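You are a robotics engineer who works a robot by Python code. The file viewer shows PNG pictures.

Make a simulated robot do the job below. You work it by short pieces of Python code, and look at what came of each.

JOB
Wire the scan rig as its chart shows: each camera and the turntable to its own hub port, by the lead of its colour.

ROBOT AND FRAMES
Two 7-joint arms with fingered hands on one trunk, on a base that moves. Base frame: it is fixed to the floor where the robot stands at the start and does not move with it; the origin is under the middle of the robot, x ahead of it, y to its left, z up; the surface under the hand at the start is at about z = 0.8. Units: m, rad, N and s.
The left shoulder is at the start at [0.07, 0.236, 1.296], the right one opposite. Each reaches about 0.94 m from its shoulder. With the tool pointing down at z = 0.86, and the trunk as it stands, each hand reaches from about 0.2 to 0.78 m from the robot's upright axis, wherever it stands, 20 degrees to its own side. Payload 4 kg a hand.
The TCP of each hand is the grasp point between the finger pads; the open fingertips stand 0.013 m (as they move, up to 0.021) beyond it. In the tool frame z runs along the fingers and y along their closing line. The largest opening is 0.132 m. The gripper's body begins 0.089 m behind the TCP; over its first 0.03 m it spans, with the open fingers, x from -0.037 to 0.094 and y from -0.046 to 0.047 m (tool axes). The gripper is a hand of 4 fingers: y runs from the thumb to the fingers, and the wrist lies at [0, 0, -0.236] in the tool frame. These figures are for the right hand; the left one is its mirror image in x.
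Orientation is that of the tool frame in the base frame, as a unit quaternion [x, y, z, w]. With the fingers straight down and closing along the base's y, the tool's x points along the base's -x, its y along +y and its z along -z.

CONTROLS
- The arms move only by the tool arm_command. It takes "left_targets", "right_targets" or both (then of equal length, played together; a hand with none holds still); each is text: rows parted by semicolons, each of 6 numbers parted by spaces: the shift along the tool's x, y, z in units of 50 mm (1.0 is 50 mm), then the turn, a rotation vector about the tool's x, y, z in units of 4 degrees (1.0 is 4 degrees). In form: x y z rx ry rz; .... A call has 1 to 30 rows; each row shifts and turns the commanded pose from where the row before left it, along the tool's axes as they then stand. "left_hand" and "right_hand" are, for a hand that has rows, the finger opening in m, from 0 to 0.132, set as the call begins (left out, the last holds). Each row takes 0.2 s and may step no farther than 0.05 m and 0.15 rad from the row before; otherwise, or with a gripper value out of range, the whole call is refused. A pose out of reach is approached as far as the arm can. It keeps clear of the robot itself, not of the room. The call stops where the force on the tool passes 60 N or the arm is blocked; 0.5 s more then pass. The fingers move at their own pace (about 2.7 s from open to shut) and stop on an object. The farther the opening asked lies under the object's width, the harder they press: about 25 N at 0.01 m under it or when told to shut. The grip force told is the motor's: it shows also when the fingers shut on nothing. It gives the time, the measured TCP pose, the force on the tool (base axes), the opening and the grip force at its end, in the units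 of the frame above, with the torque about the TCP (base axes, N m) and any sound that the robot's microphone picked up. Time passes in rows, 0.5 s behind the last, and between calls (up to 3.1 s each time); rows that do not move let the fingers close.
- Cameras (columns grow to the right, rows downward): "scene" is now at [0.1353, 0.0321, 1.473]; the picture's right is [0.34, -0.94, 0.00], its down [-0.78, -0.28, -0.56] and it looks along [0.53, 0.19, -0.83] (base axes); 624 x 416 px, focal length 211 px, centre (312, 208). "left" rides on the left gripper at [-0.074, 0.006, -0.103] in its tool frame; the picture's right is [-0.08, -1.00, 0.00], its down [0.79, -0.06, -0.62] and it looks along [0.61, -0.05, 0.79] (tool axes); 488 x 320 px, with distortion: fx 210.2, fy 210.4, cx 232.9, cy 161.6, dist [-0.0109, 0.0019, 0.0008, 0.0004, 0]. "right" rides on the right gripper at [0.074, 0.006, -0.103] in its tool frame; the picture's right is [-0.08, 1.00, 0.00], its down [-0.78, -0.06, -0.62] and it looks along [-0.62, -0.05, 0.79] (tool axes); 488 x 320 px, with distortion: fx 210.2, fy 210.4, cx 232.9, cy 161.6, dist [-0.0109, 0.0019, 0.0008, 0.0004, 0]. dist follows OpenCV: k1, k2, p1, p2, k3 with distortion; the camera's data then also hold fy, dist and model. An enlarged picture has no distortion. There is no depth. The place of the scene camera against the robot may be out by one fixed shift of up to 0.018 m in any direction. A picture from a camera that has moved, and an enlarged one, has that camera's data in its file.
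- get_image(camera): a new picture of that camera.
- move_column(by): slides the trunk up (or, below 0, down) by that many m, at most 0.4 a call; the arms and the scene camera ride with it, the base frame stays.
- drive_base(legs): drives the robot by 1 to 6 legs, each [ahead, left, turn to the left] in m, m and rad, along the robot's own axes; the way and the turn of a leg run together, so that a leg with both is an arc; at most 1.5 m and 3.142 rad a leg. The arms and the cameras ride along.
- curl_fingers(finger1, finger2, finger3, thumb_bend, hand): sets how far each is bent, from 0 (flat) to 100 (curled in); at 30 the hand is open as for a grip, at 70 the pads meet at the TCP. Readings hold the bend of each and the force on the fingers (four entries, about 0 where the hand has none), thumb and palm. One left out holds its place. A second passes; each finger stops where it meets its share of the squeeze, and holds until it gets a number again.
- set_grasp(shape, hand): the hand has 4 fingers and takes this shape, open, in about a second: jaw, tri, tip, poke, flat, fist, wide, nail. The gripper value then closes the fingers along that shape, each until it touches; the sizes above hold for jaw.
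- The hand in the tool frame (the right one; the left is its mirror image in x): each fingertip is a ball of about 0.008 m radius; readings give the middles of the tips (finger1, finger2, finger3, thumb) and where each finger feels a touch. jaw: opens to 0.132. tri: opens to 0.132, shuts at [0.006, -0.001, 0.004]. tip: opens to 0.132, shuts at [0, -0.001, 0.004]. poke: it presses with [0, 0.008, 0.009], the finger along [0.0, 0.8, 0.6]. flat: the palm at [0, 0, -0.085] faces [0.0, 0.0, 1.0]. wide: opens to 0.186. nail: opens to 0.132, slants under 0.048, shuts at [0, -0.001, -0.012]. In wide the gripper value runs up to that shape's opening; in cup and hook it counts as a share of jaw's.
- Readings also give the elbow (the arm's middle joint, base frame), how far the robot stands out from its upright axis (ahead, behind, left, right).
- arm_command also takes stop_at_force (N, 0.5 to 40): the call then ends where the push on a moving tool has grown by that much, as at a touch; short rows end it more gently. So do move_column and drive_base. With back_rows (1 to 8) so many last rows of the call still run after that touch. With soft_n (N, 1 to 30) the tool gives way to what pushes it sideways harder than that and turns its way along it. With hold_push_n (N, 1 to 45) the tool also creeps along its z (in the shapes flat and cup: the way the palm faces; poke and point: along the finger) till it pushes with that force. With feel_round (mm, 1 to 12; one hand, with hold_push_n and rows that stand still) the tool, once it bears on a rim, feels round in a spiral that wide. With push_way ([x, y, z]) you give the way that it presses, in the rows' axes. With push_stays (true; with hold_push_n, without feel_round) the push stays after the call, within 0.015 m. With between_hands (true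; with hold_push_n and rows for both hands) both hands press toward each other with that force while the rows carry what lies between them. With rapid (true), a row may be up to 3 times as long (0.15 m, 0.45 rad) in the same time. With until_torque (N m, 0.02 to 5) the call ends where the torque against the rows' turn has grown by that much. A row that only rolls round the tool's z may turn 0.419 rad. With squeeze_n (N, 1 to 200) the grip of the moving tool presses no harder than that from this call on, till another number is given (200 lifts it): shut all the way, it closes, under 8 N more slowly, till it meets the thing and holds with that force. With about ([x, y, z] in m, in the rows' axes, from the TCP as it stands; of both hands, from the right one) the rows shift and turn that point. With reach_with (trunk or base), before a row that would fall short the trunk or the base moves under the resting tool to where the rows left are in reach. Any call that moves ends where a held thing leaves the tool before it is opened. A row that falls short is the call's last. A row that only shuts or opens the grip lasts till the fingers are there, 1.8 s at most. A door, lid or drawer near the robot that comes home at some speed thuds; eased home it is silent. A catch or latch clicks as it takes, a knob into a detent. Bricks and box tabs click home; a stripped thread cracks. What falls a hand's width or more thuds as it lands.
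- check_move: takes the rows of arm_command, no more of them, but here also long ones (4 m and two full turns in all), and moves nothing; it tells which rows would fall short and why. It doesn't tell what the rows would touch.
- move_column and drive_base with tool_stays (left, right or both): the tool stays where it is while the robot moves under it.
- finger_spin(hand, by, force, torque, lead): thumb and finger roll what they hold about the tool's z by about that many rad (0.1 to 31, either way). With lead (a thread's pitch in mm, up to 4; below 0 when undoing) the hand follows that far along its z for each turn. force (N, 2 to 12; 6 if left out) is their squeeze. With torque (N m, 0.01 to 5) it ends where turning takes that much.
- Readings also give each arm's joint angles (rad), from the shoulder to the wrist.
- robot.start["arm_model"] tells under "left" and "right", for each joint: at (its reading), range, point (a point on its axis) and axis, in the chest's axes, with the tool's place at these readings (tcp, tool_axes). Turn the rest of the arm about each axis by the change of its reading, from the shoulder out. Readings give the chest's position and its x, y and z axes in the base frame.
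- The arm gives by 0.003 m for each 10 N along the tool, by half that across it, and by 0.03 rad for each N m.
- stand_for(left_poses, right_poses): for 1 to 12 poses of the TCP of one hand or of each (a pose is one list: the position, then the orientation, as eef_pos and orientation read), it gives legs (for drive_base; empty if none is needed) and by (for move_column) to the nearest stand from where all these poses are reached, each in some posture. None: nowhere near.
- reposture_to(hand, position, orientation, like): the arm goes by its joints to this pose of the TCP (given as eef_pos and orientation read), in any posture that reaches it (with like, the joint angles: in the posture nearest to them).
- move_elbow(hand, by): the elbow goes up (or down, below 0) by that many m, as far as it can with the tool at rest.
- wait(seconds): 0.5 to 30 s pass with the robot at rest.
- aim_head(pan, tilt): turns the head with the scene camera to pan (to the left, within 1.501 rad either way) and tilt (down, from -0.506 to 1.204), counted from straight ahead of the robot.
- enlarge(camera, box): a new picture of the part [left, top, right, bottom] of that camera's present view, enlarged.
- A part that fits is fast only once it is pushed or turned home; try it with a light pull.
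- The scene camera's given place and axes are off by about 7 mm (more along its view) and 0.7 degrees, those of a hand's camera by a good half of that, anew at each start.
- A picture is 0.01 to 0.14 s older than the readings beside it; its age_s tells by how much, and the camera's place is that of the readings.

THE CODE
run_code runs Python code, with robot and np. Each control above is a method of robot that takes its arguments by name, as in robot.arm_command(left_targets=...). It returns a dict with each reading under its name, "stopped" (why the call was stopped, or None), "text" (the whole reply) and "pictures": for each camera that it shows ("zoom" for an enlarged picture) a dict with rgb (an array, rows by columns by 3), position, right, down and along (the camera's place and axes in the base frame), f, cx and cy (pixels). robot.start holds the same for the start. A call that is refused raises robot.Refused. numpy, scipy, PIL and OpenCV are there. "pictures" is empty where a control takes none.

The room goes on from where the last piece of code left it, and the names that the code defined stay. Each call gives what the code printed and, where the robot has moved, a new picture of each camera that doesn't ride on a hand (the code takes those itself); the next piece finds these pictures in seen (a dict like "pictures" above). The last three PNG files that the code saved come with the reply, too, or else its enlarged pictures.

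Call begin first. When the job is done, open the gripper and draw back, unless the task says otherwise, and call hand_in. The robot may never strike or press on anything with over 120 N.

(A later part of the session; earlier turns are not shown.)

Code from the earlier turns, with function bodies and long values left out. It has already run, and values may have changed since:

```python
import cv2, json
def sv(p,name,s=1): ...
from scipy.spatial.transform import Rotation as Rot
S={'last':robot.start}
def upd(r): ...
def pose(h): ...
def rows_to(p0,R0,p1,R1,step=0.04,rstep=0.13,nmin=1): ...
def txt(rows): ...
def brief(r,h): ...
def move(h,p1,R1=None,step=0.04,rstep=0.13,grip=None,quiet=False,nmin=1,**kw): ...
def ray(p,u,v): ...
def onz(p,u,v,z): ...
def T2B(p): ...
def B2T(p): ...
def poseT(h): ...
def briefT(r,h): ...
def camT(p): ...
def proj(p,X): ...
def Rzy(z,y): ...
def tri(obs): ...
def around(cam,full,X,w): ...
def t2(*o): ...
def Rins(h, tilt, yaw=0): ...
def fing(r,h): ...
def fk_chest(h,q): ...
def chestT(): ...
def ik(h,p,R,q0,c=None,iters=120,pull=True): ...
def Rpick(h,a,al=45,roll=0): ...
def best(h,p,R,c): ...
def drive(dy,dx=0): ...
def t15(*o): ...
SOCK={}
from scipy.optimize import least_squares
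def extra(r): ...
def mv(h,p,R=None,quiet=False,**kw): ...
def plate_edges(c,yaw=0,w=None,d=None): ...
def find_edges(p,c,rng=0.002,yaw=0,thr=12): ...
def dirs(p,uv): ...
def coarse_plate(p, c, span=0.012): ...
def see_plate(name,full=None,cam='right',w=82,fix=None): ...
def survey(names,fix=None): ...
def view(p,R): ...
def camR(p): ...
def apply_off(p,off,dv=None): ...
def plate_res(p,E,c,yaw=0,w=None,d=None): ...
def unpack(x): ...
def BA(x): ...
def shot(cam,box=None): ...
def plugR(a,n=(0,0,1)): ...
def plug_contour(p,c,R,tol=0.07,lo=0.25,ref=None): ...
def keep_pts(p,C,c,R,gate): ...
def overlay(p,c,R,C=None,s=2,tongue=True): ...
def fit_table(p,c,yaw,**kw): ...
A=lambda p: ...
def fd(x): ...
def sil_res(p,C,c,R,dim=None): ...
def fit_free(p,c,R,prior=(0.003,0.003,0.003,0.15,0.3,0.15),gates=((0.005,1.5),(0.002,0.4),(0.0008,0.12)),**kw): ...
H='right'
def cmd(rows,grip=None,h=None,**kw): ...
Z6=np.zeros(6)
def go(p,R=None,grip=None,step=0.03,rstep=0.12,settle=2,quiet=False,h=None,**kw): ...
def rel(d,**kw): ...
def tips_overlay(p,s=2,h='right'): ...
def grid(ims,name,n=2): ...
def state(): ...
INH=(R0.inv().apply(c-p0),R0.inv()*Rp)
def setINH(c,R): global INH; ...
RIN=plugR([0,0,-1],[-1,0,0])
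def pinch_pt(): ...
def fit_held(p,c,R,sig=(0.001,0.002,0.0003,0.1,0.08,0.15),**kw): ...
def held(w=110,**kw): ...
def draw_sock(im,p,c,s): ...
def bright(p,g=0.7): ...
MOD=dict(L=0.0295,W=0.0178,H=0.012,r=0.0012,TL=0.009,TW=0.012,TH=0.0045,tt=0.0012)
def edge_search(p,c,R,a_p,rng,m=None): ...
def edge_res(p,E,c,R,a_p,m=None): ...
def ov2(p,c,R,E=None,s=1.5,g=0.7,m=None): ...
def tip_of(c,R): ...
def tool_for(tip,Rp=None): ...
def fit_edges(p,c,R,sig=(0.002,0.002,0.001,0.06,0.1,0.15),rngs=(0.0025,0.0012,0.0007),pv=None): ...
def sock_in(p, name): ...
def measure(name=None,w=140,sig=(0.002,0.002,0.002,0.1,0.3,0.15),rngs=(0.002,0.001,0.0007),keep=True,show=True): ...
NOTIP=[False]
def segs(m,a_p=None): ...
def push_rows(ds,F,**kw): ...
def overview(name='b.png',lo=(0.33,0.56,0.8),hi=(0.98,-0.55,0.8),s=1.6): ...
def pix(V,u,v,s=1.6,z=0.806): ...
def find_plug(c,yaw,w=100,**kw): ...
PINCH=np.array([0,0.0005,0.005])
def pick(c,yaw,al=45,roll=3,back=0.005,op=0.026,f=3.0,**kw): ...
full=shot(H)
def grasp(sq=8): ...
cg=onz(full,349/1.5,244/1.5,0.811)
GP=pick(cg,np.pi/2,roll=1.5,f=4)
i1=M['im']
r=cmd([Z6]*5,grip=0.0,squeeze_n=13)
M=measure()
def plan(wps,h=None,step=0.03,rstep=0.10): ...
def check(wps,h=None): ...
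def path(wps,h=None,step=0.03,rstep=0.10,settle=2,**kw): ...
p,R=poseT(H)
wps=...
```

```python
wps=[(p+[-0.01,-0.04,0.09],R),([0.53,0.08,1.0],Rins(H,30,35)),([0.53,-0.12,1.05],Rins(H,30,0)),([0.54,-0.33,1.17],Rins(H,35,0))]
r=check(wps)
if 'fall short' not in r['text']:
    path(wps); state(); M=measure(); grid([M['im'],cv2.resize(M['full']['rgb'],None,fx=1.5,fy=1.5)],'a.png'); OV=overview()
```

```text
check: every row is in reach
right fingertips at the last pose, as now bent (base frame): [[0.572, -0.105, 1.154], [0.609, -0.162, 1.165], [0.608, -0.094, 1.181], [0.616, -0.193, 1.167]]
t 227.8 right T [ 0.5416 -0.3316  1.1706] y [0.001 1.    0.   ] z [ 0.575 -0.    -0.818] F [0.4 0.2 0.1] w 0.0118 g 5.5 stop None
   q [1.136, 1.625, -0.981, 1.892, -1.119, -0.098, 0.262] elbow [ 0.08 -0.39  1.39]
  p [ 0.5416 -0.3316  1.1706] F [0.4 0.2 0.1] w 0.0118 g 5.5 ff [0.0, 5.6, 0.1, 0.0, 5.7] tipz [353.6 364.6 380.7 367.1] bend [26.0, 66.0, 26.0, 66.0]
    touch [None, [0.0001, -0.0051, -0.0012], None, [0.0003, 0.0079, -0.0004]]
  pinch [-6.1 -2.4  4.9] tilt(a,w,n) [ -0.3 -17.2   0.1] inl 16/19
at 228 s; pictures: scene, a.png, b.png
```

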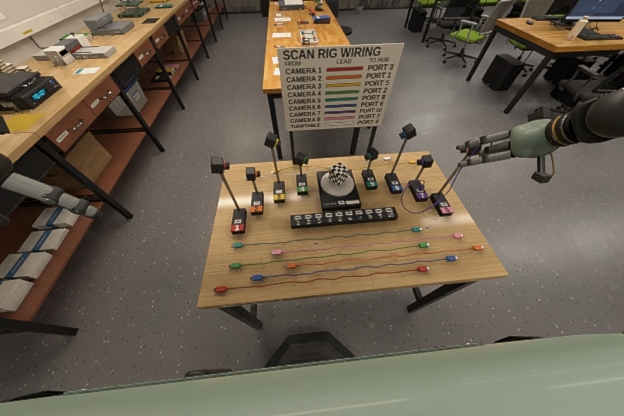

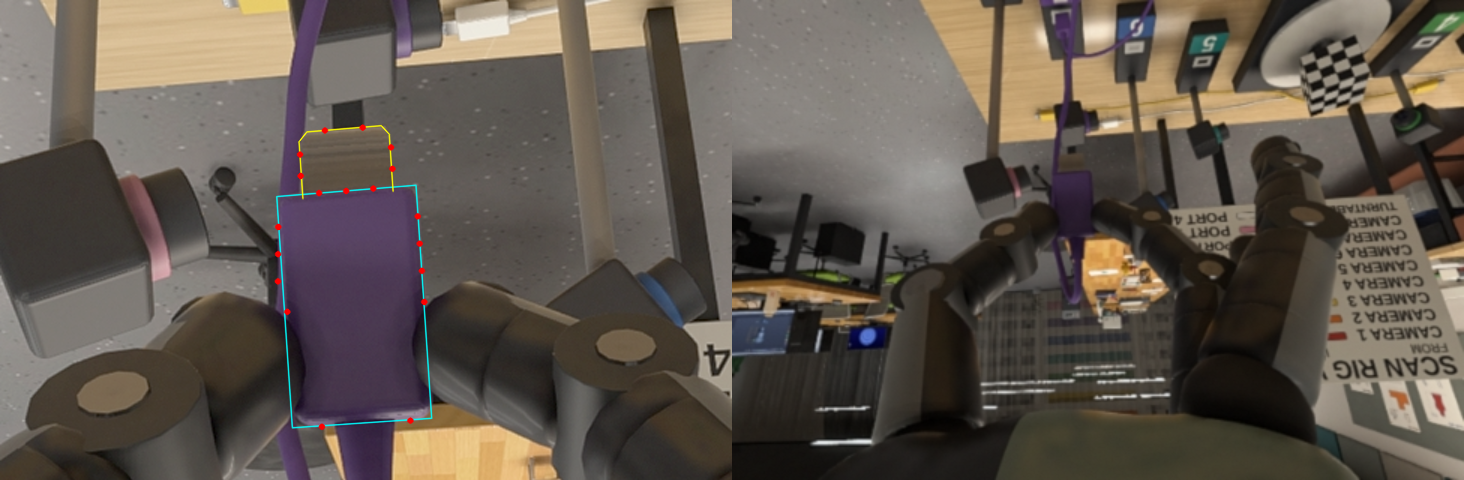

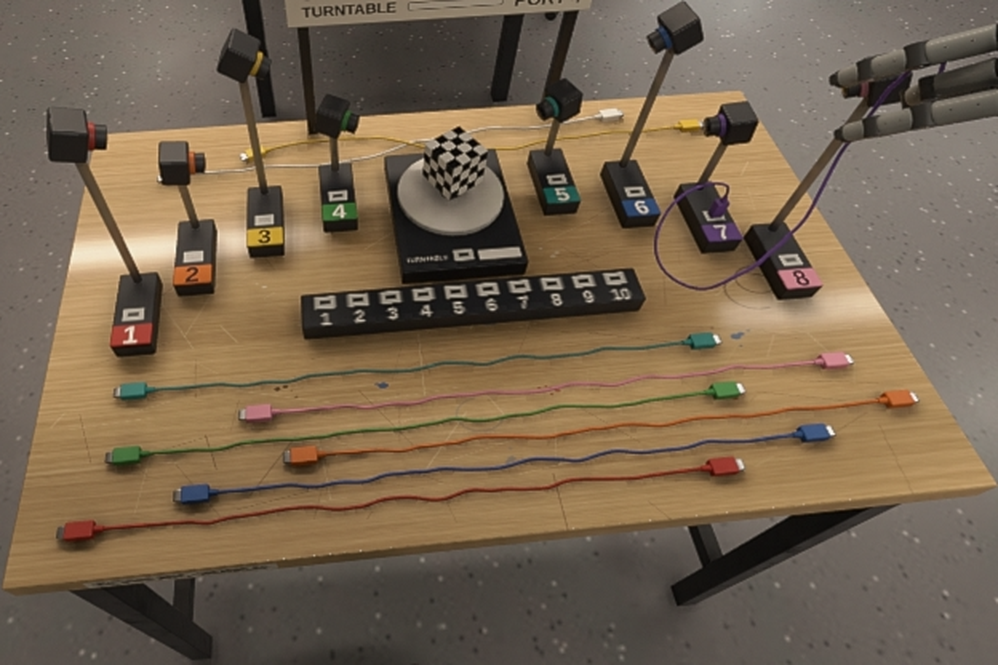

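```python
path([([0.55,-0.34,1.02],Rins(H,42))],settle=0)
pt,Rt=tool_for(SOCK['p10']+[0,0,0.02],RIN*Rot.from_rotvec([0,np.deg2rad(-5),0]))
path([([0.575,-0.26,0.93],Rt),(pt,Rt)],step=0.02)
state(); M=measure('p10'); grid([M['im'],cv2.resize(M['full']['rgb'],None,fx=1.5,fy=1.5)],'a.png'); OV=overview()
```

```text
t 230.3 right T [ 0.5499 -0.3384  1.0201] y [-0.003  1.     0.002] z [ 0.666  0.004 -0.746] F [ 0.1 -0.1 -0.9] w 0.0131 g 5.2 stop None
   q [0.85, 1.618, -1.283, 1.841, -0.417, -0.199, 0.103] elbow [ 0.09 -0.39  1.38]
t 234.2 right T [ 0.608  -0.1781  0.8837] y [0.005 1.    0.005] z [ 0.739  0.    -0.674] F [-0.4  0.1 -0.2] w 0.0123 g 6.1 stop None
   q [0.761, 1.15, -1.491, 1.712, -0.002, -0.565, -0.023] elbow [ 0.19 -0.34  1.26]
  p [ 0.608  -0.1781  0.8837] F [-0.4  0.1 -0.2] w 0.0123 g 6.1 ff [0.1, 6.3, 0.0, 0.1, 6.3] tipz [63.9 79.3 98.1 81.4] bend [26.0, 66.0, 26.0, 66.0]
    touch [None, [0.0007, -0.0044, -0.0011], None, [0.0007, 0.0074, 0.0019]]
  pinch [-6.5  0.1  4.4] tilt(a,w,n) [ 4.6 -3.3  1.6] inl 15/17 tip-sock [ 1.2  0.5 19.7] (plate n20 r0.01 off [-0.6  0.1 -0.2])
at 234 s; pictures: scene, a.png, b.png
```

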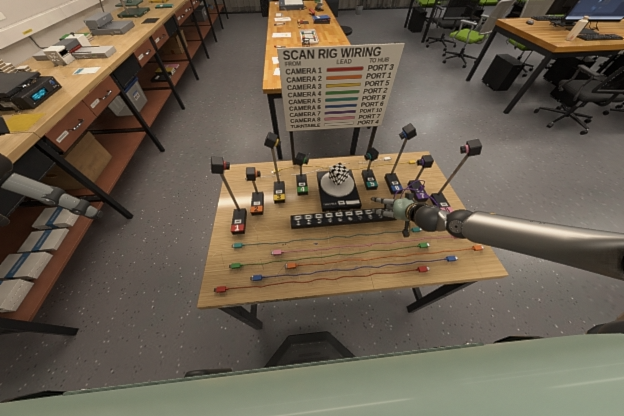

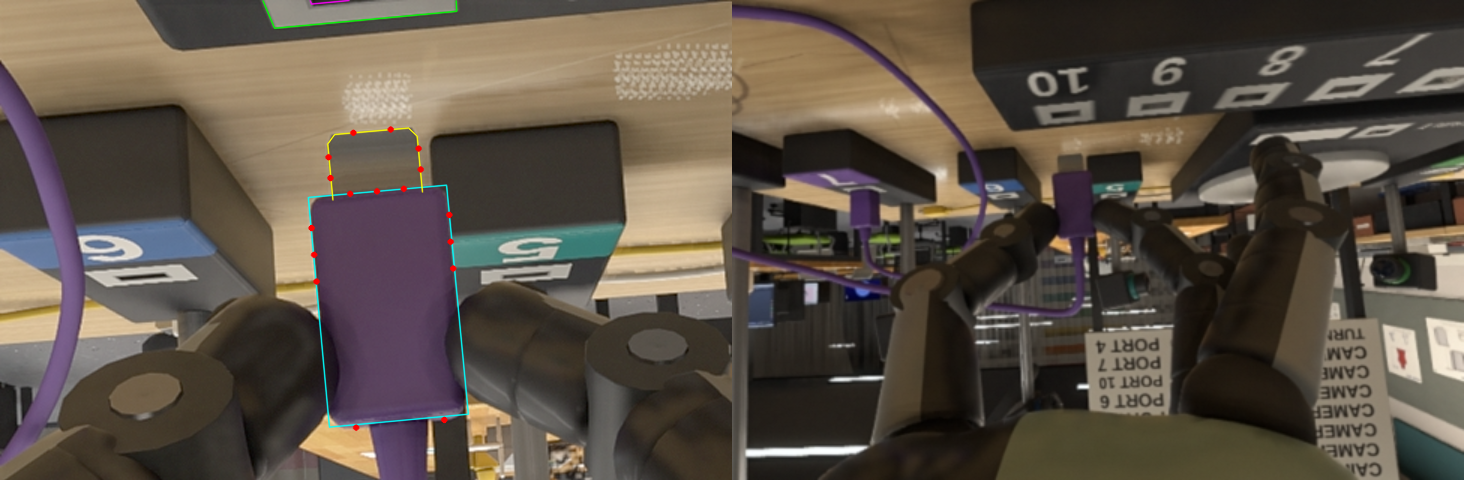

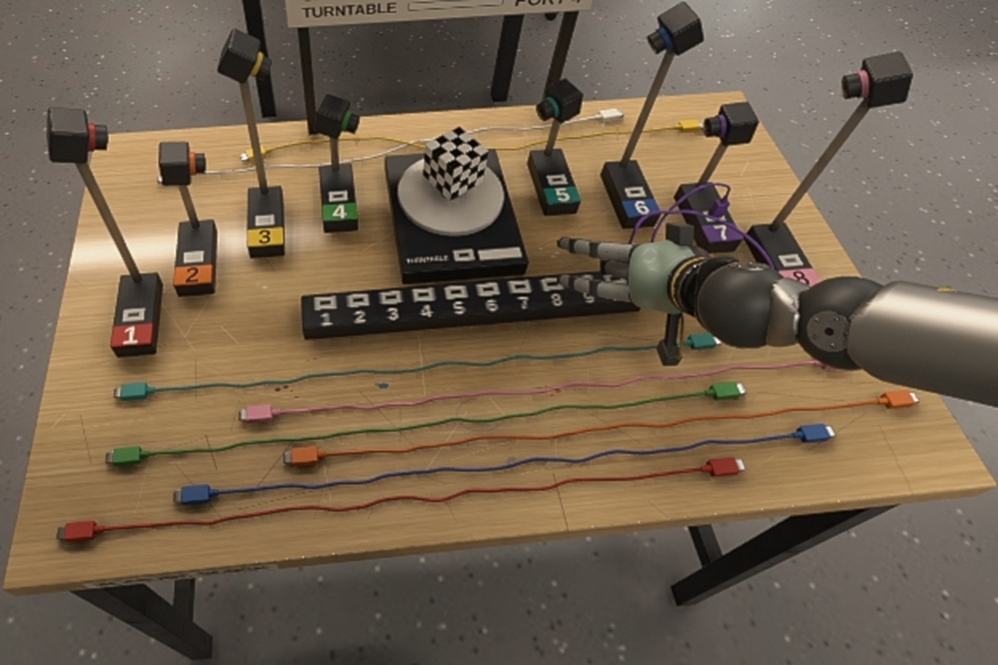

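```python
SIG=(0.002,0.002,0.0015,0.03,0.3,0.15)
def tool_tilt(R=None):
    z=(poseT(H)[1] if R is None else R).apply([0,0,1]); return np.rad2deg(np.arctan2(z[0],-z[2]))
def orient_for(M,maxtilt=50,mintilt=30,yaw=0.0):
    p,R=poseT(H); a=M['R'].apply([1,0,0])
    Rx=Rot.from_rotvec([-np.arctan2(a[1],-a[2]),0,0])           # plumb the plug sideways
    pit=np.rad2deg(np.arctan2(a[0],-a[2]))                      # + : tongue points away
    t0=tool_tilt(R); t1=np.clip(t0-pit,mintilt,maxtilt); Ry=Rot.from_rotvec([0,-np.deg2rad(t1-t0),0])
    R1=Ry*Rx*R; y=R1.apply([0,1,0]); y=y*np.sign(y[1]); Rz=Rot.from_rotvec([0,0,np.arctan2(y[0],y[1])+np.deg2rad(yaw)])
    return Rz*R1
def tip_to(X,Rt,**kw):
    tl=INH[0]+INH[1].apply([0.024,0,0]); return go(np.asarray(X)-Rt.apply(tl),Rt,quiet=True,**kw)
def align(name,h=0.004,n=4,**kw):
    NOTIP[0]=False; M=measure(name,sig=SIG)
    for k in range(n):
        Rt=orient_for(M,**kw) if k<2 else poseT(H)[1]
        r=tip_to(M['sock']+[0,0,h],Rt,step=0.006,rstep=0.04,settle=3)
        M=measure(name,sig=SIG)
        if abs(M['d'][0])<0.0008 and abs(M['d'][1])<0.0005 and abs(M['tilt'][2])<2: break
    print('  tool tilt %.1f'%tool_tilt()); return M
def zoomsock(name,w=100,g=0.55):
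    Vh=around(H,shot(H),SOCK[name]+[0,0,0.007],w); return cv2.resize(bright(Vh,g)['rgb'],None,fx=1.5,fy=1.5,interpolation=cv2.INTER_CUBIC)
def enter(name,M):
    r=rel([-M['d'][0],-M['d'][1],-0.001],step=0.002,settle=1,quiet=True)
    r=rel([0,0,-(M['d'][2]+0.004)],step=0.001,settle=0,stop_at_force=2.5,quiet=True); state()
    NOTIP[0]=True; M2=measure(name,sig=(0.002,0.002,0.001,0.03,0.04,0.1)); NOTIP[0]=False
    return M2
M=align('p10'); M2=enter('p10',M); grid([M['im'],zoomsock('p10')],'a.png')
```

```text
pinch [-6.5  0.1  4.4] tilt(a,w,n) [ 4.9 -3.3  1.6] inl 16/19 tip-sock [ 1.2  0.5 19.7] (plate n22 r0.01 off [-0.6  0.1 -0.2])
  pinch [-6.8 -0.7  6.6] tilt(a,w,n) [ 5.3 -1.3  0.4] inl 18/19 tip-sock [-0.8 -1.1  3.2] (plate n52 r0.01 off [ 1.   0.5 -0.9])
  pinch [-5.7 -1.6  7.9] tilt(a,w,n) [ 5.2 -1.7  0.1] inl 16/19 tip-sock [-0.4  0.3  3.5] (plate n52 r0.01 off [ 2.2 -0.8  0.4])
  tool tilt 50.2
  !! stopped in row 8 (right hand): the force on the tool changed by as much as was asked; the commanded pose now lies on the row's line, as far along as the tool got
  p [ 0.6076 -0.1783  0.8623] F [-0.3 -1.   0.3] w 0.013 g 9.6 ff [0.0, 8.9, 0.0, 0.0, 9.3] tipz [43.9 58.7 79.5 58.3] bend [27.0, 67.0, 26.0, 66.0]
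    touch [None, [-0.0003, -0.0065, -0.0001], None, [-0.0007, 0.0064, 0.0001]]
  pinch [-7.  -0.7  5.3] tilt(a,w,n) [ 4.7 -0.8 -1. ] inl 11/11 tip-sock [ 1.2  0.2 -1.7] (plate n45 r0.01 off [ 1.4  0.8 -0.5])
at 239 s; pictures: scene, a.png
```

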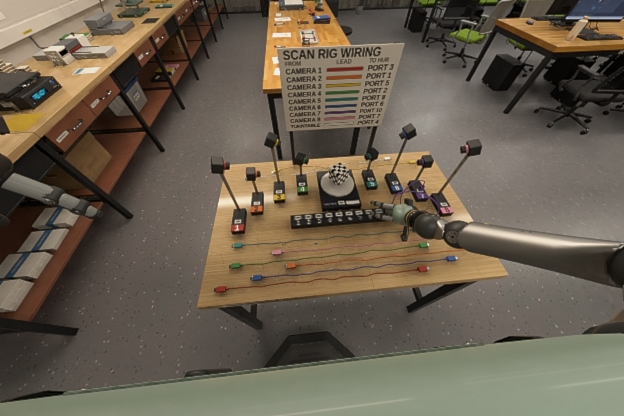

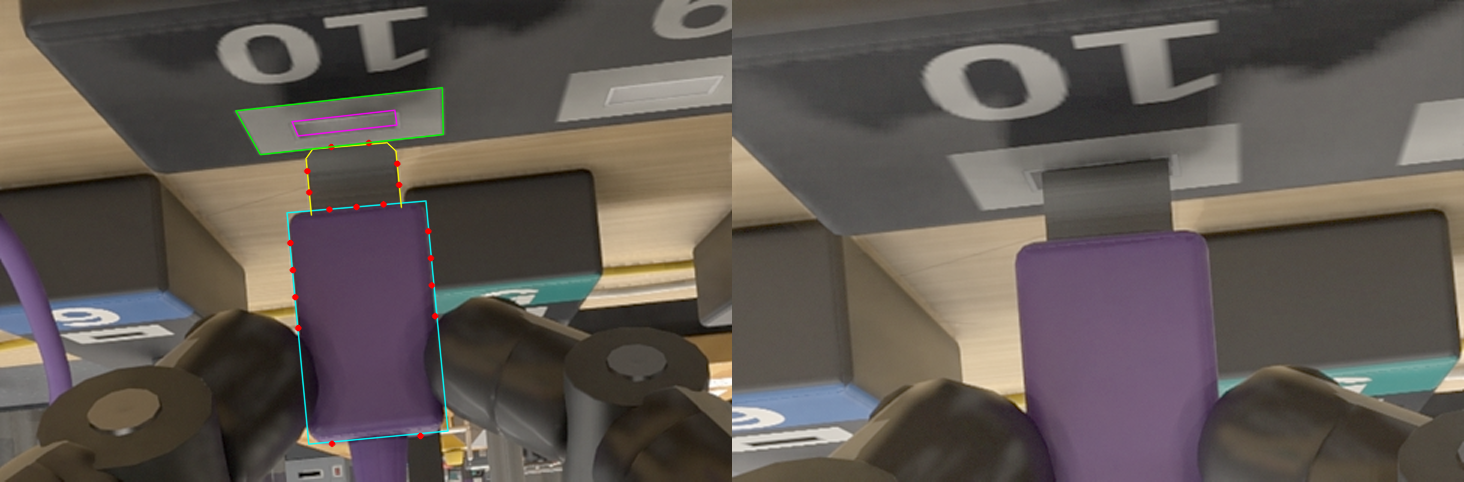

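```python
def home(name,F=12,n=3,sq=15):
    snap=False
    for k in range(n):
        r=push_rows([[0,0,0]]*12,F,squeeze_n=sq); state()
        if 'snap' in r['text']: snap=True; break
    return snap
ok=home('p10',n=2); print(ok); grid([zoomsock('p10',120)],'a.png',1)
```

```text
!! heard: snap
  p [ 0.6071 -0.1789  0.8559] F [-1.7 -0.5 10. ] w 0.0134 g 15.0 ff [0.7, 16.5, 0.1, 0.0, 16.8] tipz [37.5 53.3 73.2 52.7] bend [27.0, 67.0, 26.0, 66.0]
    touch [[0.0064, -0.0001, 0.0037], [0.0013, -0.0043, 0.0006], None, [-0.0002, 0.0067, 0.0]]
True
at 242 s; pictures: scene, a.png
```

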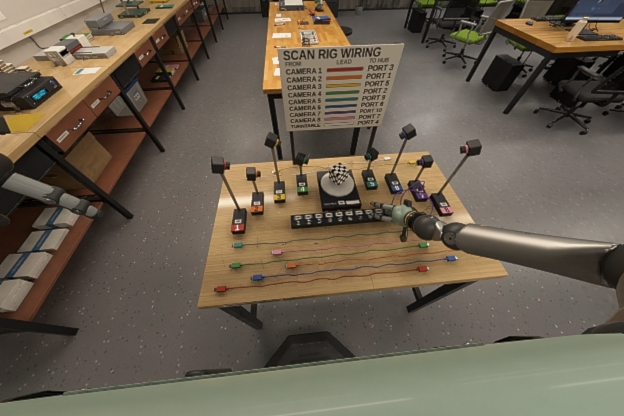

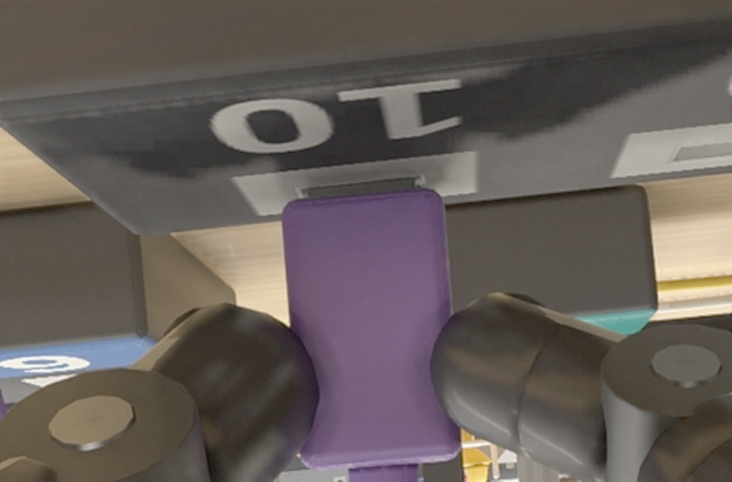

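```python
r=push_rows([[0,0,0]]*12,16,squeeze_n=15); state(); i1=zoomsock('p10',120)
def depth(name):
    NOTIP[0]=True; M=measure(name,sig=(0.003,0.002,0.001,0.03,0.03,0.1),rngs=(0.003,0.001,0.0007)); NOTIP[0]=False; return M
M=depth('p10'); grid([i1,M['im']],'a.png')
```

```text
p [ 0.608  -0.1789  0.8538] F [-2.6 -1.8 15.3] w 0.0136 g 15.0 ff [5.5, 16.8, 0.0, 0.0, 17.2] tipz [35.7 51.4 72.1 50.4] bend [27.0, 67.0, 26.0, 66.0]
    touch [[0.0041, 0.0047, 0.005], [0.0008, -0.0039, -0.0013], None, [0.0005, 0.0074, 0.0001]]
  pinch [-7.1 -0.5  4.2] tilt(a,w,n) [4.  1.1 0.1] inl 12/13 tip-sock [  2.   -0.2 -10.5] (plate n41 r0.01 off [0.8 0.4 0. ])
at 245 s; pictures: scene, a.png
```

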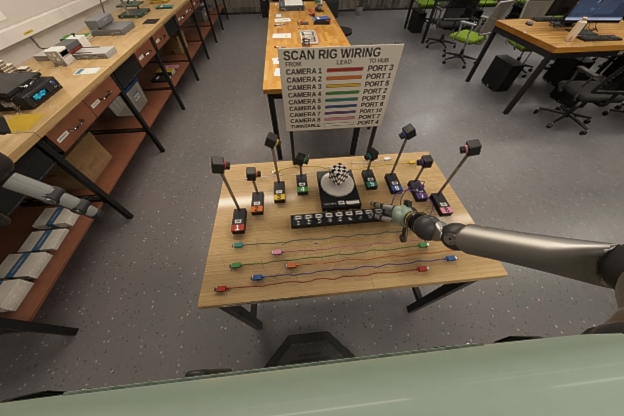

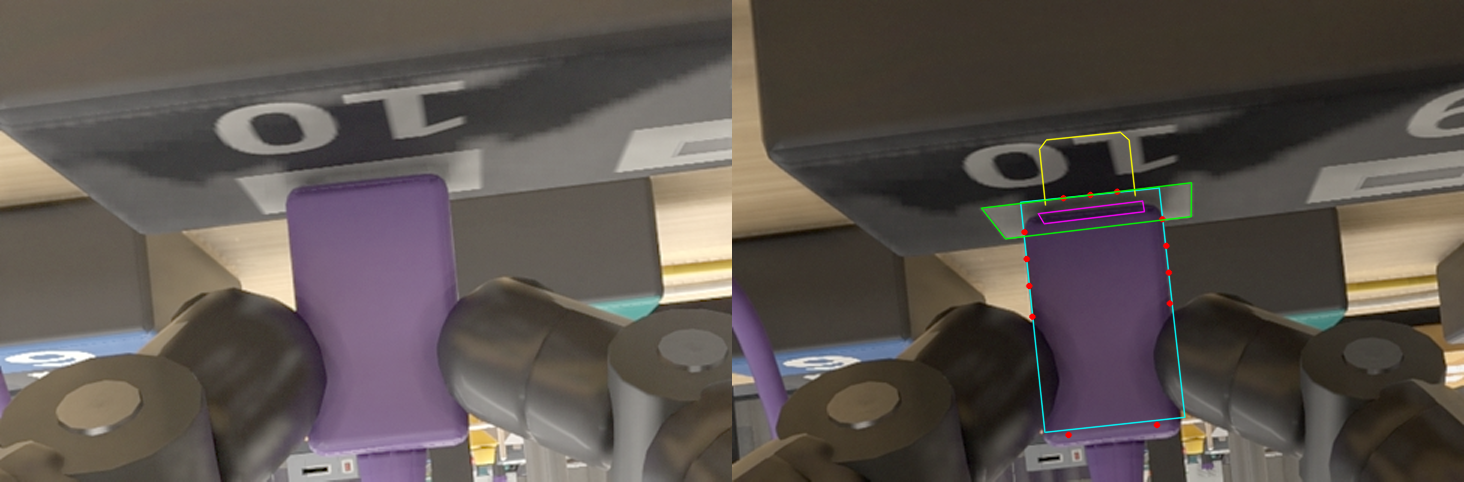

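```python
def Fz(): return B2T(S['last'][H+'_wrist_force'])[2]
def pull_test(name,lim=-2.5):
    log=[]
    for k in range(12):
        d=0.002 if Fz()>5 else 0.0008
        rel([0,0,d],step=0.002,settle=1,quiet=True); log.append(round(Fz(),1))
        if Fz()<lim: break
    print('  pull',log); im=zoomsock(name,120)
    rel([0,0,-0.001],step=0.002,settle=1,quiet=True); return im
def release(op=0.024,back=(-0.035,0,0.015),back2=(-0.06,0,0.06)):
    cmd([Z6]*5,grip=op); state()
    rel(back,step=0.008,settle=0,quiet=True,stop_at_force=5); state()
    if not S['last']['stopped']: rel(back2,step=0.02,quiet=True); state()
i1=pull_test('p10'); release()
grid([i1,cv2.resize(shot(H)['rgb'],None,fx=1.5,fy=1.5)],'a.png')
```

```text
pull [np.float64(12.1), np.float64(9.4), np.float64(6.1), np.float64(2.6), np.float64(-0.8), np.float64(1.4), np.float64(0.0), np.float64(-3.2)]
  p [ 0.607  -0.1794  0.8557] F [0.5 0.3 0.2] w 0.0226 g 0.1 ff [0.0, 0.1, 0.0, 0.0, 0.0] tipz [48.7 51.8 84.8 52.4] bend [1.0, 62.0, 1.0, 63.0]
  p [ 0.5721 -0.1776  0.8698] F [ 0.4  0.3 -0.4] w 0.0226 g 0.0 ff [0.0, 0.0, 0.1, 0.0, 0.0] tipz [62.8 65.9 98.8 66.5] bend [1.0, 62.0, 1.0, 63.0]
  p [ 0.5131 -0.1777  0.9288] F [0.3 0.8 0.8] w 0.0226 g 0.0 ff [0.0, 0.0, 0.1, 0.0, 0.1] tipz [121.8 124.9 157.8 125.5] bend [1.0, 62.0, 1.0, 63.0]
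at 257 s; pictures: scene, a.png
```

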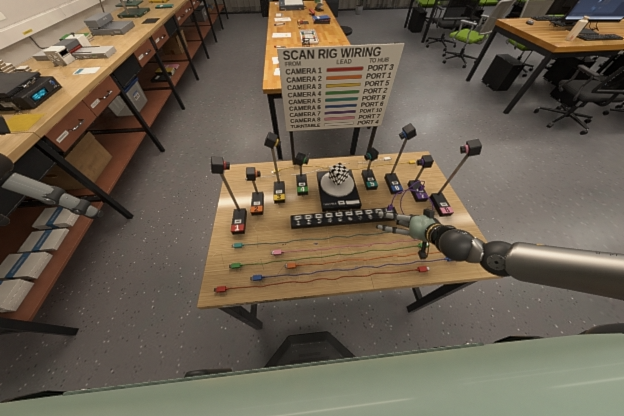

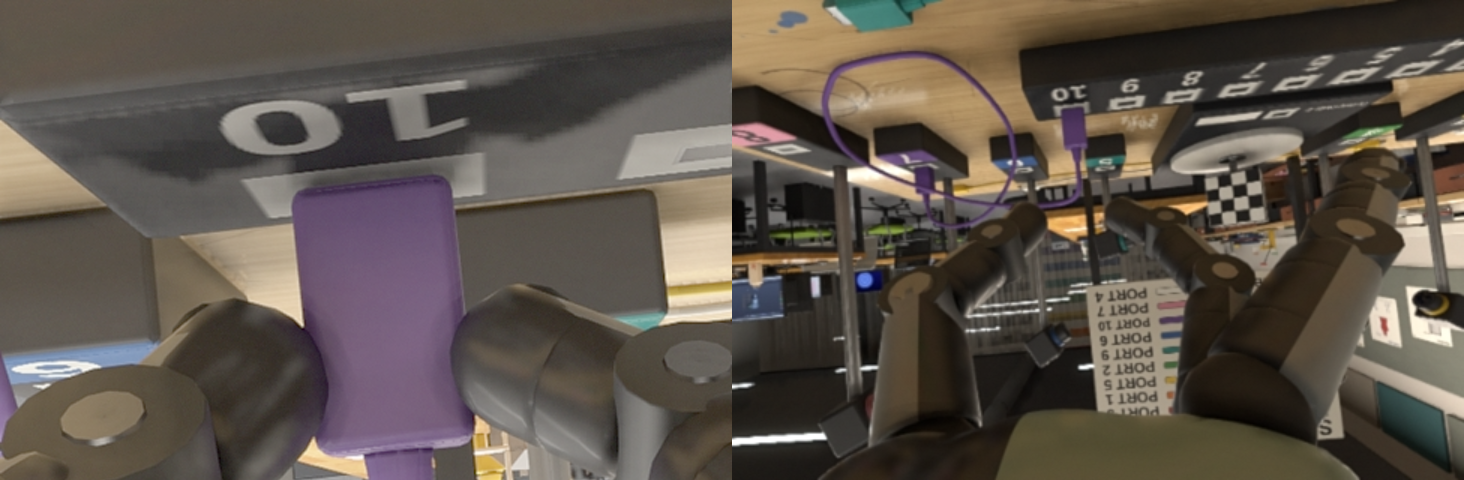

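```python
wps=[([0.50,-0.22,0.97],Rins(H,25,-45)),([0.515,-0.265,0.91],Rpick(H,[0,-1],45,2))]
r=check(wps)
if 'fall short' not in r['text']:
    path(wps); full=shot(H); 
    cg=np.array([0.5245,-0.270,0.806]); c,Rp,V,K,rms=find_plug(cg,-np.pi/2); print(c,rms)
    def landing(full,c,Rp,al=45,roll=2,back=0.005,s=1.5):
        a=Rp.apply([1,0,0]); Rg=Rpick(H,a,al,roll); tgt=c-back*a; tgt[2]=0.8112; pg=tgt-Rg.apply(PINCH); im=cv2.resize(full['rgb'],None,fx=s,fy=s)
        sx=-1 if H=='right' else 1
        for t in ([0,0.022,0.005],[0,-0.023,0.004],[sx*0.023,0.102,-0.012],[sx*0.023,0.085,0.0]):
            X=pg+Rg.apply(t); X[2]=0.803; th=np.linspace(0,2*np.pi,20); uv=(proj(full,X+0.007*np.c_[np.cos(th),np.sin(th),0*th])+.5)*s-.5
            cv2.polylines(im,[np.round(uv).astype(np.int32)],True,(255,0,255),1,cv2.LINE_AA)
        return im
    grid([landing(full,c,Rp),ov2(V,c,Rp,K)],'a.png')
```

```text
check: every row is in reach
right fingertips at the last pose, as now bent (base frame): [[0.469, -0.156, 0.939], [0.547, -0.131, 0.907], [0.461, -0.125, 0.906], [0.588, -0.118, 0.907]]
t 265.2 right T [ 0.5142 -0.2657  0.9109] y [-0.999 -0.005  0.035] z [-0.021 -0.709 -0.705] F [-0.3 -0.4 -1. ] w 0.0228 g 0.0 stop None
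   q [1.522, 0.487, -2.375, 1.375, -1.417, -0.328, -0.557] elbow [ 0.39 -0.18  1.34]
[ 0.525  -0.2706  0.806 ] 0.04857740761149941
at 265 s; pictures: scene, a.png
```

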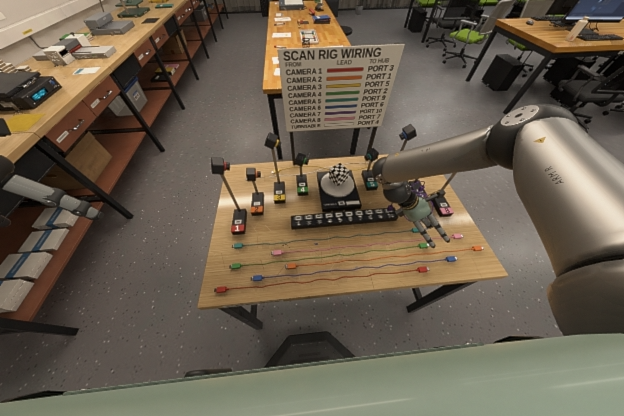

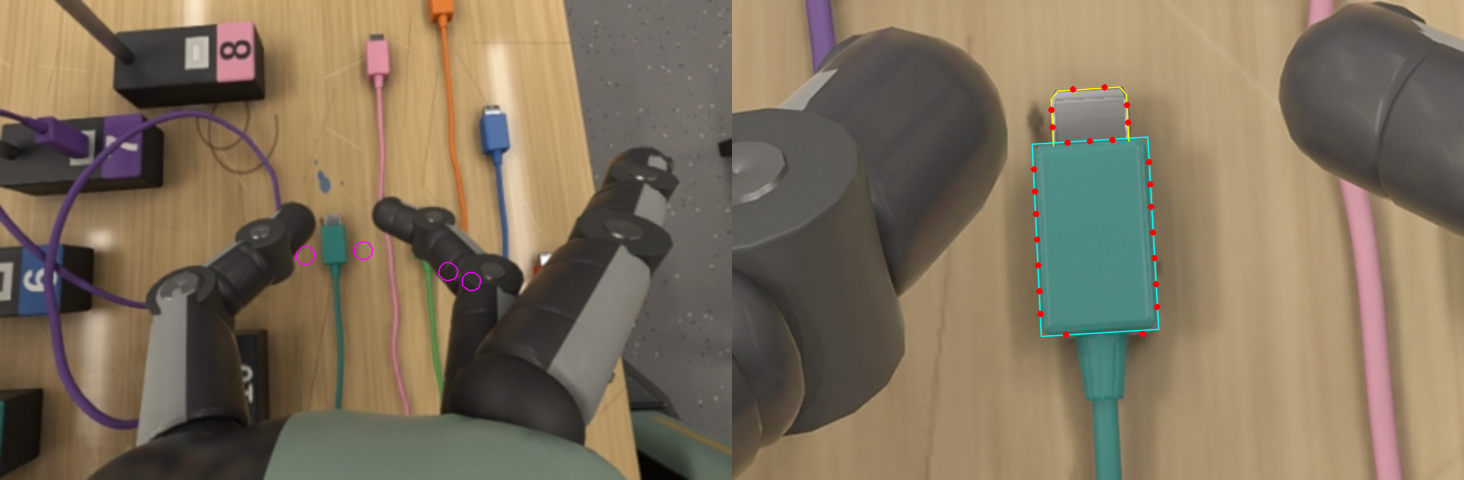

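```python
GP=pick(c,-np.pi/2,roll=2.3,f=4); print(S['last']['right_joint angles'])
M=grasp(); i1=M['im']
r=rel([0,0,0.01],step=0.005,quiet=True,settle=0)
r=cmd([Z6]*5,grip=0.0,squeeze_n=13); state()
M=measure(sig=SIG); grid([i1,M['im']],'a.png')
```

```text
plug [ 0.525  -0.2705  0.806 ] [ 0.0058 -1.      0.    ] rms 0.04 24
plug [ 0.5249 -0.2717  0.806 ] [-0.0033 -1.      0.    ] rms 0.10 25
  !! stopped in row 10 (right hand): the force on the tool changed by as much as was asked; the commanded pose now lies on the row's line, as far along as the tool got
  p [ 0.5251 -0.2645  0.8151] F [-0.7  0.2  0.1] w 0.0248 g 0.2 ff [0.1, 0.0, 0.1, 0.0, 0.3] tipz [44.4 11.6 11.5 10.9] bend [1.0, 62.0, 1.0, 62.0]
[1.264, 0.367, -2.316, 0.979, -1.292, -0.346, -0.717]
  pinch before closing [-2.2 -0.6  5.6] rms 0.04
  p [ 0.5237 -0.2631  0.815 ] F [-2.3  0.4  3.9] w 0.0147 g 7.7 ff [0.0, 7.0, 0.0, 0.1, 7.1] tipz [36.  11.9  7.8 11.5] bend [14.0, 67.0, 8.0, 65.0]
    touch [None, [0.0004, -0.0055, 0.0006], None, [-0.0003, 0.0082, 0.0]]
  p [ 0.5252 -0.2638  0.8288] F [0.2 0.6 0. ] w 0.0143 g 3.5 ff [0.0, 3.5, 0.0, 0.0, 3.5] tipz [50.4 25.2 18.5 25.7] bend [12.0, 66.0, 12.0, 65.0]
    touch [None, [-0.0008, -0.0059, -0.0004], None, [-0.0012, 0.0083, -0.0001]]
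  pinch [-2.2 -1.8 11. ] tilt(a,w,n) [-68.7 -71.4  71.4] inl 16/19
  rel. table [-0.5 -2.8  0.4]
  p [ 0.5243 -0.2644  0.8367] F [-0.1  0.9  0.8] w 0.014 g 5.3 ff [0.0, 5.7, 0.0, 0.0, 5.8] tipz [54.  33.1 22.3 33.6] bend [21.0, 67.0, 18.0, 65.0]
    touch [None, [0.0006, -0.0049, 0.0004], None, [-0.0017, 0.008, 0.0005]]
  pinch [-0.5 -1.1  9.3] tilt(a,w,n) [-67.4 -72.   72.3] inl 18/19
at 278 s; pictures: scene, a.png
```

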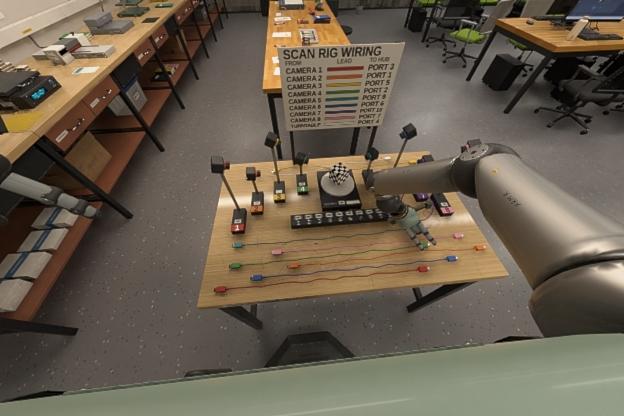

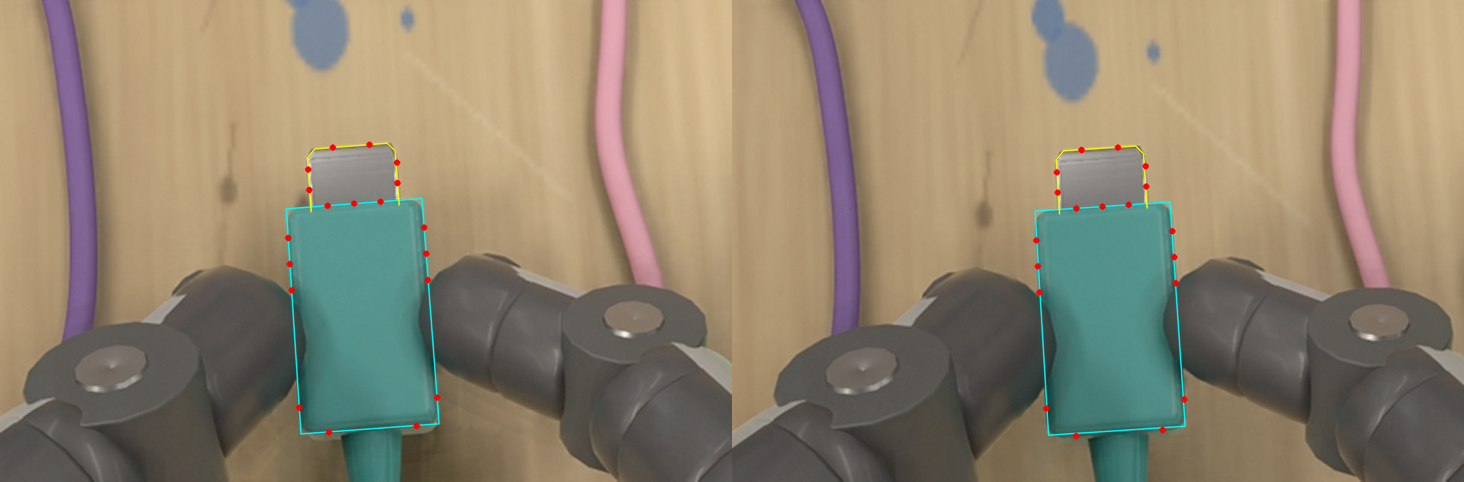

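```python
def putdown(op=0.026):
    r=rel([0,0,-max(0,pinch_pt()[2]-0.8135)],step=0.004,settle=1,quiet=True,stop_at_force=4)
    cmd([Z6]*5,grip=op); rel([0,0,0.015],step=0.008,quiet=True)
def pick(c,yaw,al=45,roll=2,back=0.0065,op=0.025,f=4.0,**kw):
    def look(c,yaw,w):
        c,Rp,V,K,rms=find_plug(c,yaw,w=w,**kw)
        if rms>0.25 or len(K)<14: grid([ov2(V,c,Rp,K)],'a.png',1); raise RuntimeError('bad fit %.2f'%rms)
        a=Rp.apply([1,0,0]); Rg=Rpick(H,a,al,roll); tgt=c-back*a; tgt[2]=0.8112
        return c,Rp,V,K,np.arctan2(a[1],a[0]),Rg,tgt
    c,Rp,V,K,yaw,Rg,tgt=look(c,yaw,100 if pinch_pt()[2]>0.85 else 120); print('plug',c,'yaw %.1f'%np.rad2deg(yaw))
    if pinch_pt()[2]>0.835:
        go(tgt-Rg.apply(PINCH)+[0,0,0.018],Rg,step=0.015,grip=op,quiet=True,stop_at_force=4)
        if S['last']['stopped']: state(); raise RuntimeError('touch on the way down')
        c,Rp,V,K,yaw,Rg,tgt=look(c,yaw,120)
    go(tgt-Rg.apply(PINCH)+[0,0,0.004],Rg,step=0.005,settle=3,grip=op,quiet=True,stop_at_force=4)
    for k in range(3):
        c,Rp,V,K,yaw,Rg,tgt=look(c,yaw,125); e=tgt-pinch_pt(); e[2]=0
        if np.linalg.norm(e)<0.0011: break
        rel(e,step=0.003,settle=3,quiet=True)
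    r=rel([0,0,-0.008],step=0.001,settle=0,stop_at_force=f,quiet=True); state()
    return c,Rp,V,K
GR={}
def grasp(sq=8,sq2=13):
    c,Rp,V0,K,rms=find_plug(GP[0],np.arctan2(*GP[1].apply([1,0,0])[1::-1]),w=130); pl=Rp.inv().apply(pinch_pt()-c); print('  pinch before closing',(pl*1000).round(1),'rms %.2f'%rms)
    if pl[2]>0.0068: raise RuntimeError('too high')
    setINH(c,Rp); GR.update(n=max(pl[2],0.0055)+0.0003,R=INH[1]); r=cmd([Z6]*6,grip=0.0,squeeze_n=sq); state()
    r=rel([0,0,0.02],step=0.004,quiet=True,settle=0); r=cmd([Z6]*5,grip=0.0,squeeze_n=sq2); state()
    M=measure(sig=SIG); print('  rel. table',np.rad2deg((Rp.inv()*M['R']).as_rotvec()).round(1)); return M
def edge_res(p,E,c,R,a_p,m=None):
    m=m or MOD; sg=segs(m,a_p); o=R.inv().apply(p['position']-c); D=R.inv().apply(dirs(p,E[:,1:3])); res=[]
    for e,d in zip(E,D):
        k,m0,hv,nn=sg[int(e[0])]
        f=lambda z:(o+d*(z-o[2])/d[2]-m0)@nn
        if k=='r':
            r1,r2=f(m0[2]),f(-m0[2]); res.append(0.6*(r2 if (o[0]>-m['L']/2 or abs(r2)<abs(r1)) else r1))
        else: res.append(f(m0[2]))
    return np.array(res)
def fit_edges(p,c,R,sig=None,rngs=(0.0025,0.0012,0.0007),pv=None):
    x=np.zeros(6); pv=pinch_pt() if pv is None else pv; pl=R.inv().apply(pv-c); pl[2]=GR['n']; sig=np.array(sig); sig[2]=min(sig[2],0.0007)
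    wg=(poseT(H)[1]*GR['R']).apply([0,1,0])
    def mk(x):
        R2=R*Rot.from_rotvec(x[3:]); return pv+R.apply(x[:3])-R2.apply(pl),R2
    for rng in rngs:
        E=edge_search(p,*mk(x),pl[0],rng); fs=0.08 if rng<0.001 else 0.25
        def fun(x):
            cc,RR=mk(x); r=edge_res(p,E,cc,RR,pl[0])*1000/fs
            return np.r_[np.sign(r)*np.sqrt(2*np.log1p(r*r/2)),x/sig,(RR.apply([0,0,1])@wg)/0.04]
        f=least_squares(fun,x,x_scale=[.001]*3+[.05]*3); x=f.x
    return (*mk(x),E,edge_res(p,E,*mk(x),pl[0])*1000,x,pl)
SIG=(0.002,0.002,0.0007,0.06,0.3,0.15)
putdown()
GP=pick(GP[0],-np.pi/2,roll=2.3)
M=grasp(); grid([M['im']],'a.png',1)
```

```text
!! stopped in row 6 (right hand): the force on the tool changed by as much as was asked; the commanded pose now lies on the row's line, as far along as the tool got
plug [ 0.5258 -0.2704  0.806 ] yaw -90.8
  !! stopped in row 9 (right hand): the force on the tool changed by as much as was asked; the commanded pose now lies on the row's line, as far along as the tool got
  p [ 0.5297 -0.2617  0.8137] F [-0.7 -0.4  2. ] w 0.0242 g 0.1 ff [0.0, 0.0, 0.1, 0.0, 2.4] tipz [41.4 10.9  9.5  8.8] bend [2.0, 63.0, 1.0, 63.0]
    touch [None, None, None, [-0.0051, -0.0017, 0.01]]
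  pinch before closing [-6.   3.3  4.2] rms 0.06
  p [ 0.5258 -0.2597  0.8156] F [-0.4  1.5  4.1] w 0.0144 g 8.3 ff [0.0, 7.3, 0.2, 0.0, 7.3] tipz [32.4 12.2  6.7 12.1] bend [25.0, 66.0, 9.0, 65.0]
    touch [None, [-0.0006, -0.0056, -0.0004], None, [0.001, 0.0074, 0.0011]]
  p [ 0.5268 -0.2612  0.836 ] F [ 0.1  0.2 -0.5] w 0.0131 g 5.6 ff [0.0, 5.1, 0.0, 0.0, 5.1] tipz [52.7 33.  21.3 31.3] bend [25.0, 66.0, 17.0, 66.0]
    touch [None, [0.0003, -0.0049, 0.0002], None, [-0.0003, 0.0081, -0.0016]]
  pinch [-6.3  1.5  6.2] tilt(a,w,n) [-69.  -69.2  70.1] inl 8/9
  rel. table [ 0.4 -0.5  0.8]
at 293 s; pictures: scene, a.png
```

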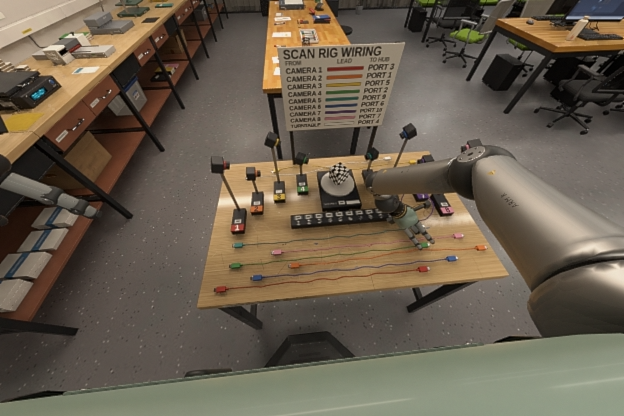

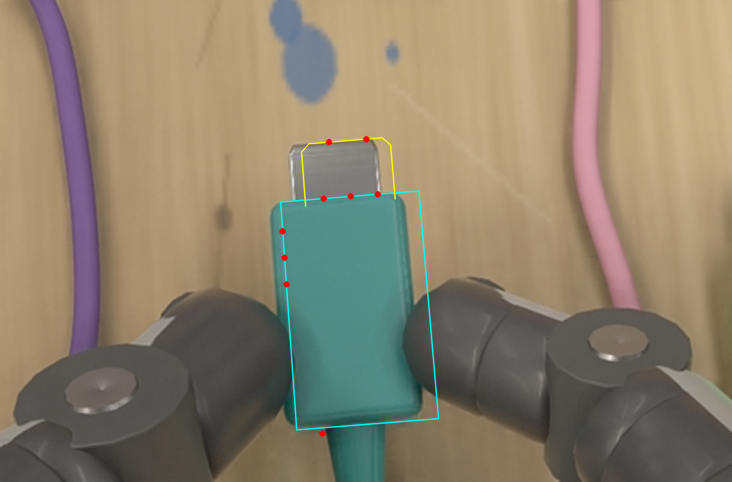

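```python
def measure(name=None,w=140,sig=None,rngs=(0.002,0.001,0.0007),keep=True,show=True,wide=True):
    sig=SIG if sig is None else sig
    p0,R0=poseT(H); c=p0+R0.apply(INH[0]); R=R0*INH[1]; full=shot(H); V=around(H,full,c+R.apply([0.010,0,0]),w)
    pv=pinch_pt(); pl=R.inv().apply(pv-c); best_=None
    starts=[(0,0,pl[1],0),(0,0,-0.0005,0)]
    starts+=[(0,0,-0.0005,da) for da in (-0.002,0.002)]+[(0,dy,-0.0005,0) for dy in (-0.09,0.09)]
    if sig[4]>0.1: starts+=[(dp,dy,-0.0005,0) for dp in (-0.2,0.2,-0.4) for dy in (0,-0.09,0.09)]
    for i,(dp,dy,w0,da) in enumerate(starts):
        Rs=R*Rot.from_rotvec([0,dp,dy]); cs=pv-Rs.apply([pl[0]+da,w0,pl[2]])
        try: o=fit_edges(V,cs,Rs,sig,rngs)
        except Exception as e: continue
        sc=np.sum(np.exp(-(o[3]/0.1)**2))-abs(dp)*1.5
        if best_ is None or sc>best_[0]: best_=(sc,o)
        if i>=1 and not NOTIP[0] and best_[0]>len(segs(MOD,pl[0]))-2.5: break
    c2,R2,E,res,x,pl=best_[1]
    M=dict(c=c2,R=R2,V=V,full=full,tip=tip_of(c2,R2),tilt=np.rad2deg((RIN.inv()*R2).as_rotvec()),n=int((abs(res)<0.13).sum()),N=len(segs(MOD,pl[0])))
    piv=np.rad2deg(((R0*GR['R']).inv()*R2).as_rotvec())
    s='  pinch %s pivot %s tilt %s inl %d/%d'%((R2.inv().apply(pinch_pt()-c2)*1000).round(1),piv.round(0),M['tilt'].round(1),M['n'],M['N'])
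    im=ov2(V,c2,R2,E)
    if name:
        sk=sock_in(V,name)
        if sk is None or sk[2]>0.12 or sk[1]<30: sk=(SOCK[name],0,9)
        M['sock']=sk[0]; M['d']=M['tip']-sk[0]; s+=' tip-sock %s (plate n%d off %s)'%((M['d']*1000).round(1),sk[1],((sk[0]-SOCK[name])*1000).round(1)); draw_sock(im,V,sk[0],1.5)
    M['im']=im
    if show: print(s)
    if keep: setINH(c2,R2)
    return M
def big(p,s=1.5): return cv2.resize(p['rgb'],None,fx=s,fy=s,interpolation=cv2.INTER_CUBIC)
M=measure()
p,R=poseT(H)
wps=[(p+[-0.01,0,0.07],R),([0.52,-0.19,0.93],Rins(H,25,-45)),([0.56,-0.137,0.91],Rins(H,47,0))]
r=check(wps)
if 'fall short' not in r['text']:
    path(wps); state(); M=measure('p9'); grid([M['im'],big(M['full'])],'a.png')
```

```text
pinch [-6.9 -0.3  8.2] pivot [-0. -1.  1.] tilt [-69.4 -70.3  70.1] inl 15/19
check: every row is in reach
right fingertips at the last pose, as now bent (base frame): [[0.542, 0.087, 0.89], [0.576, 0.029, 0.905], [0.569, 0.101, 0.925], [0.583, -0.001, 0.906]]
t 302.1 right T [ 0.5589 -0.1369  0.9092] y [0.002 1.    0.003] z [ 0.733  0.001 -0.681] F [-0.8  0.3 -0.2] w 0.013 g 5.6 stop None
   q [1.271, 1.166, -2.161, 1.943, 0.138, -0.731, 0.134] elbow [ 0.22 -0.34  1.31]
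  p [ 0.5589 -0.1369  0.9092] F [-0.8  0.3 -0.2] w 0.013 g 5.6 ff [0.0, 5.8, 0.1, 0.0, 6.0] tipz [ 89.4 106.  127.3 105.9] bend [27.0, 66.0, 14.0, 66.0]
    touch [None, [-0.0001, -0.0046, 0.0001], None, [0.0001, 0.0063, -0.0005]]
  pinch [-5.6 -2.   6.5] pivot [ 0. -4.  1.] tilt [ 2.4 -2.2  1. ] inl 15/19 tip-sock [-45.8  -1.9  45.9] (plate n0 off [0. 0. 0.])
at 302 s; pictures: scene, a.png
```

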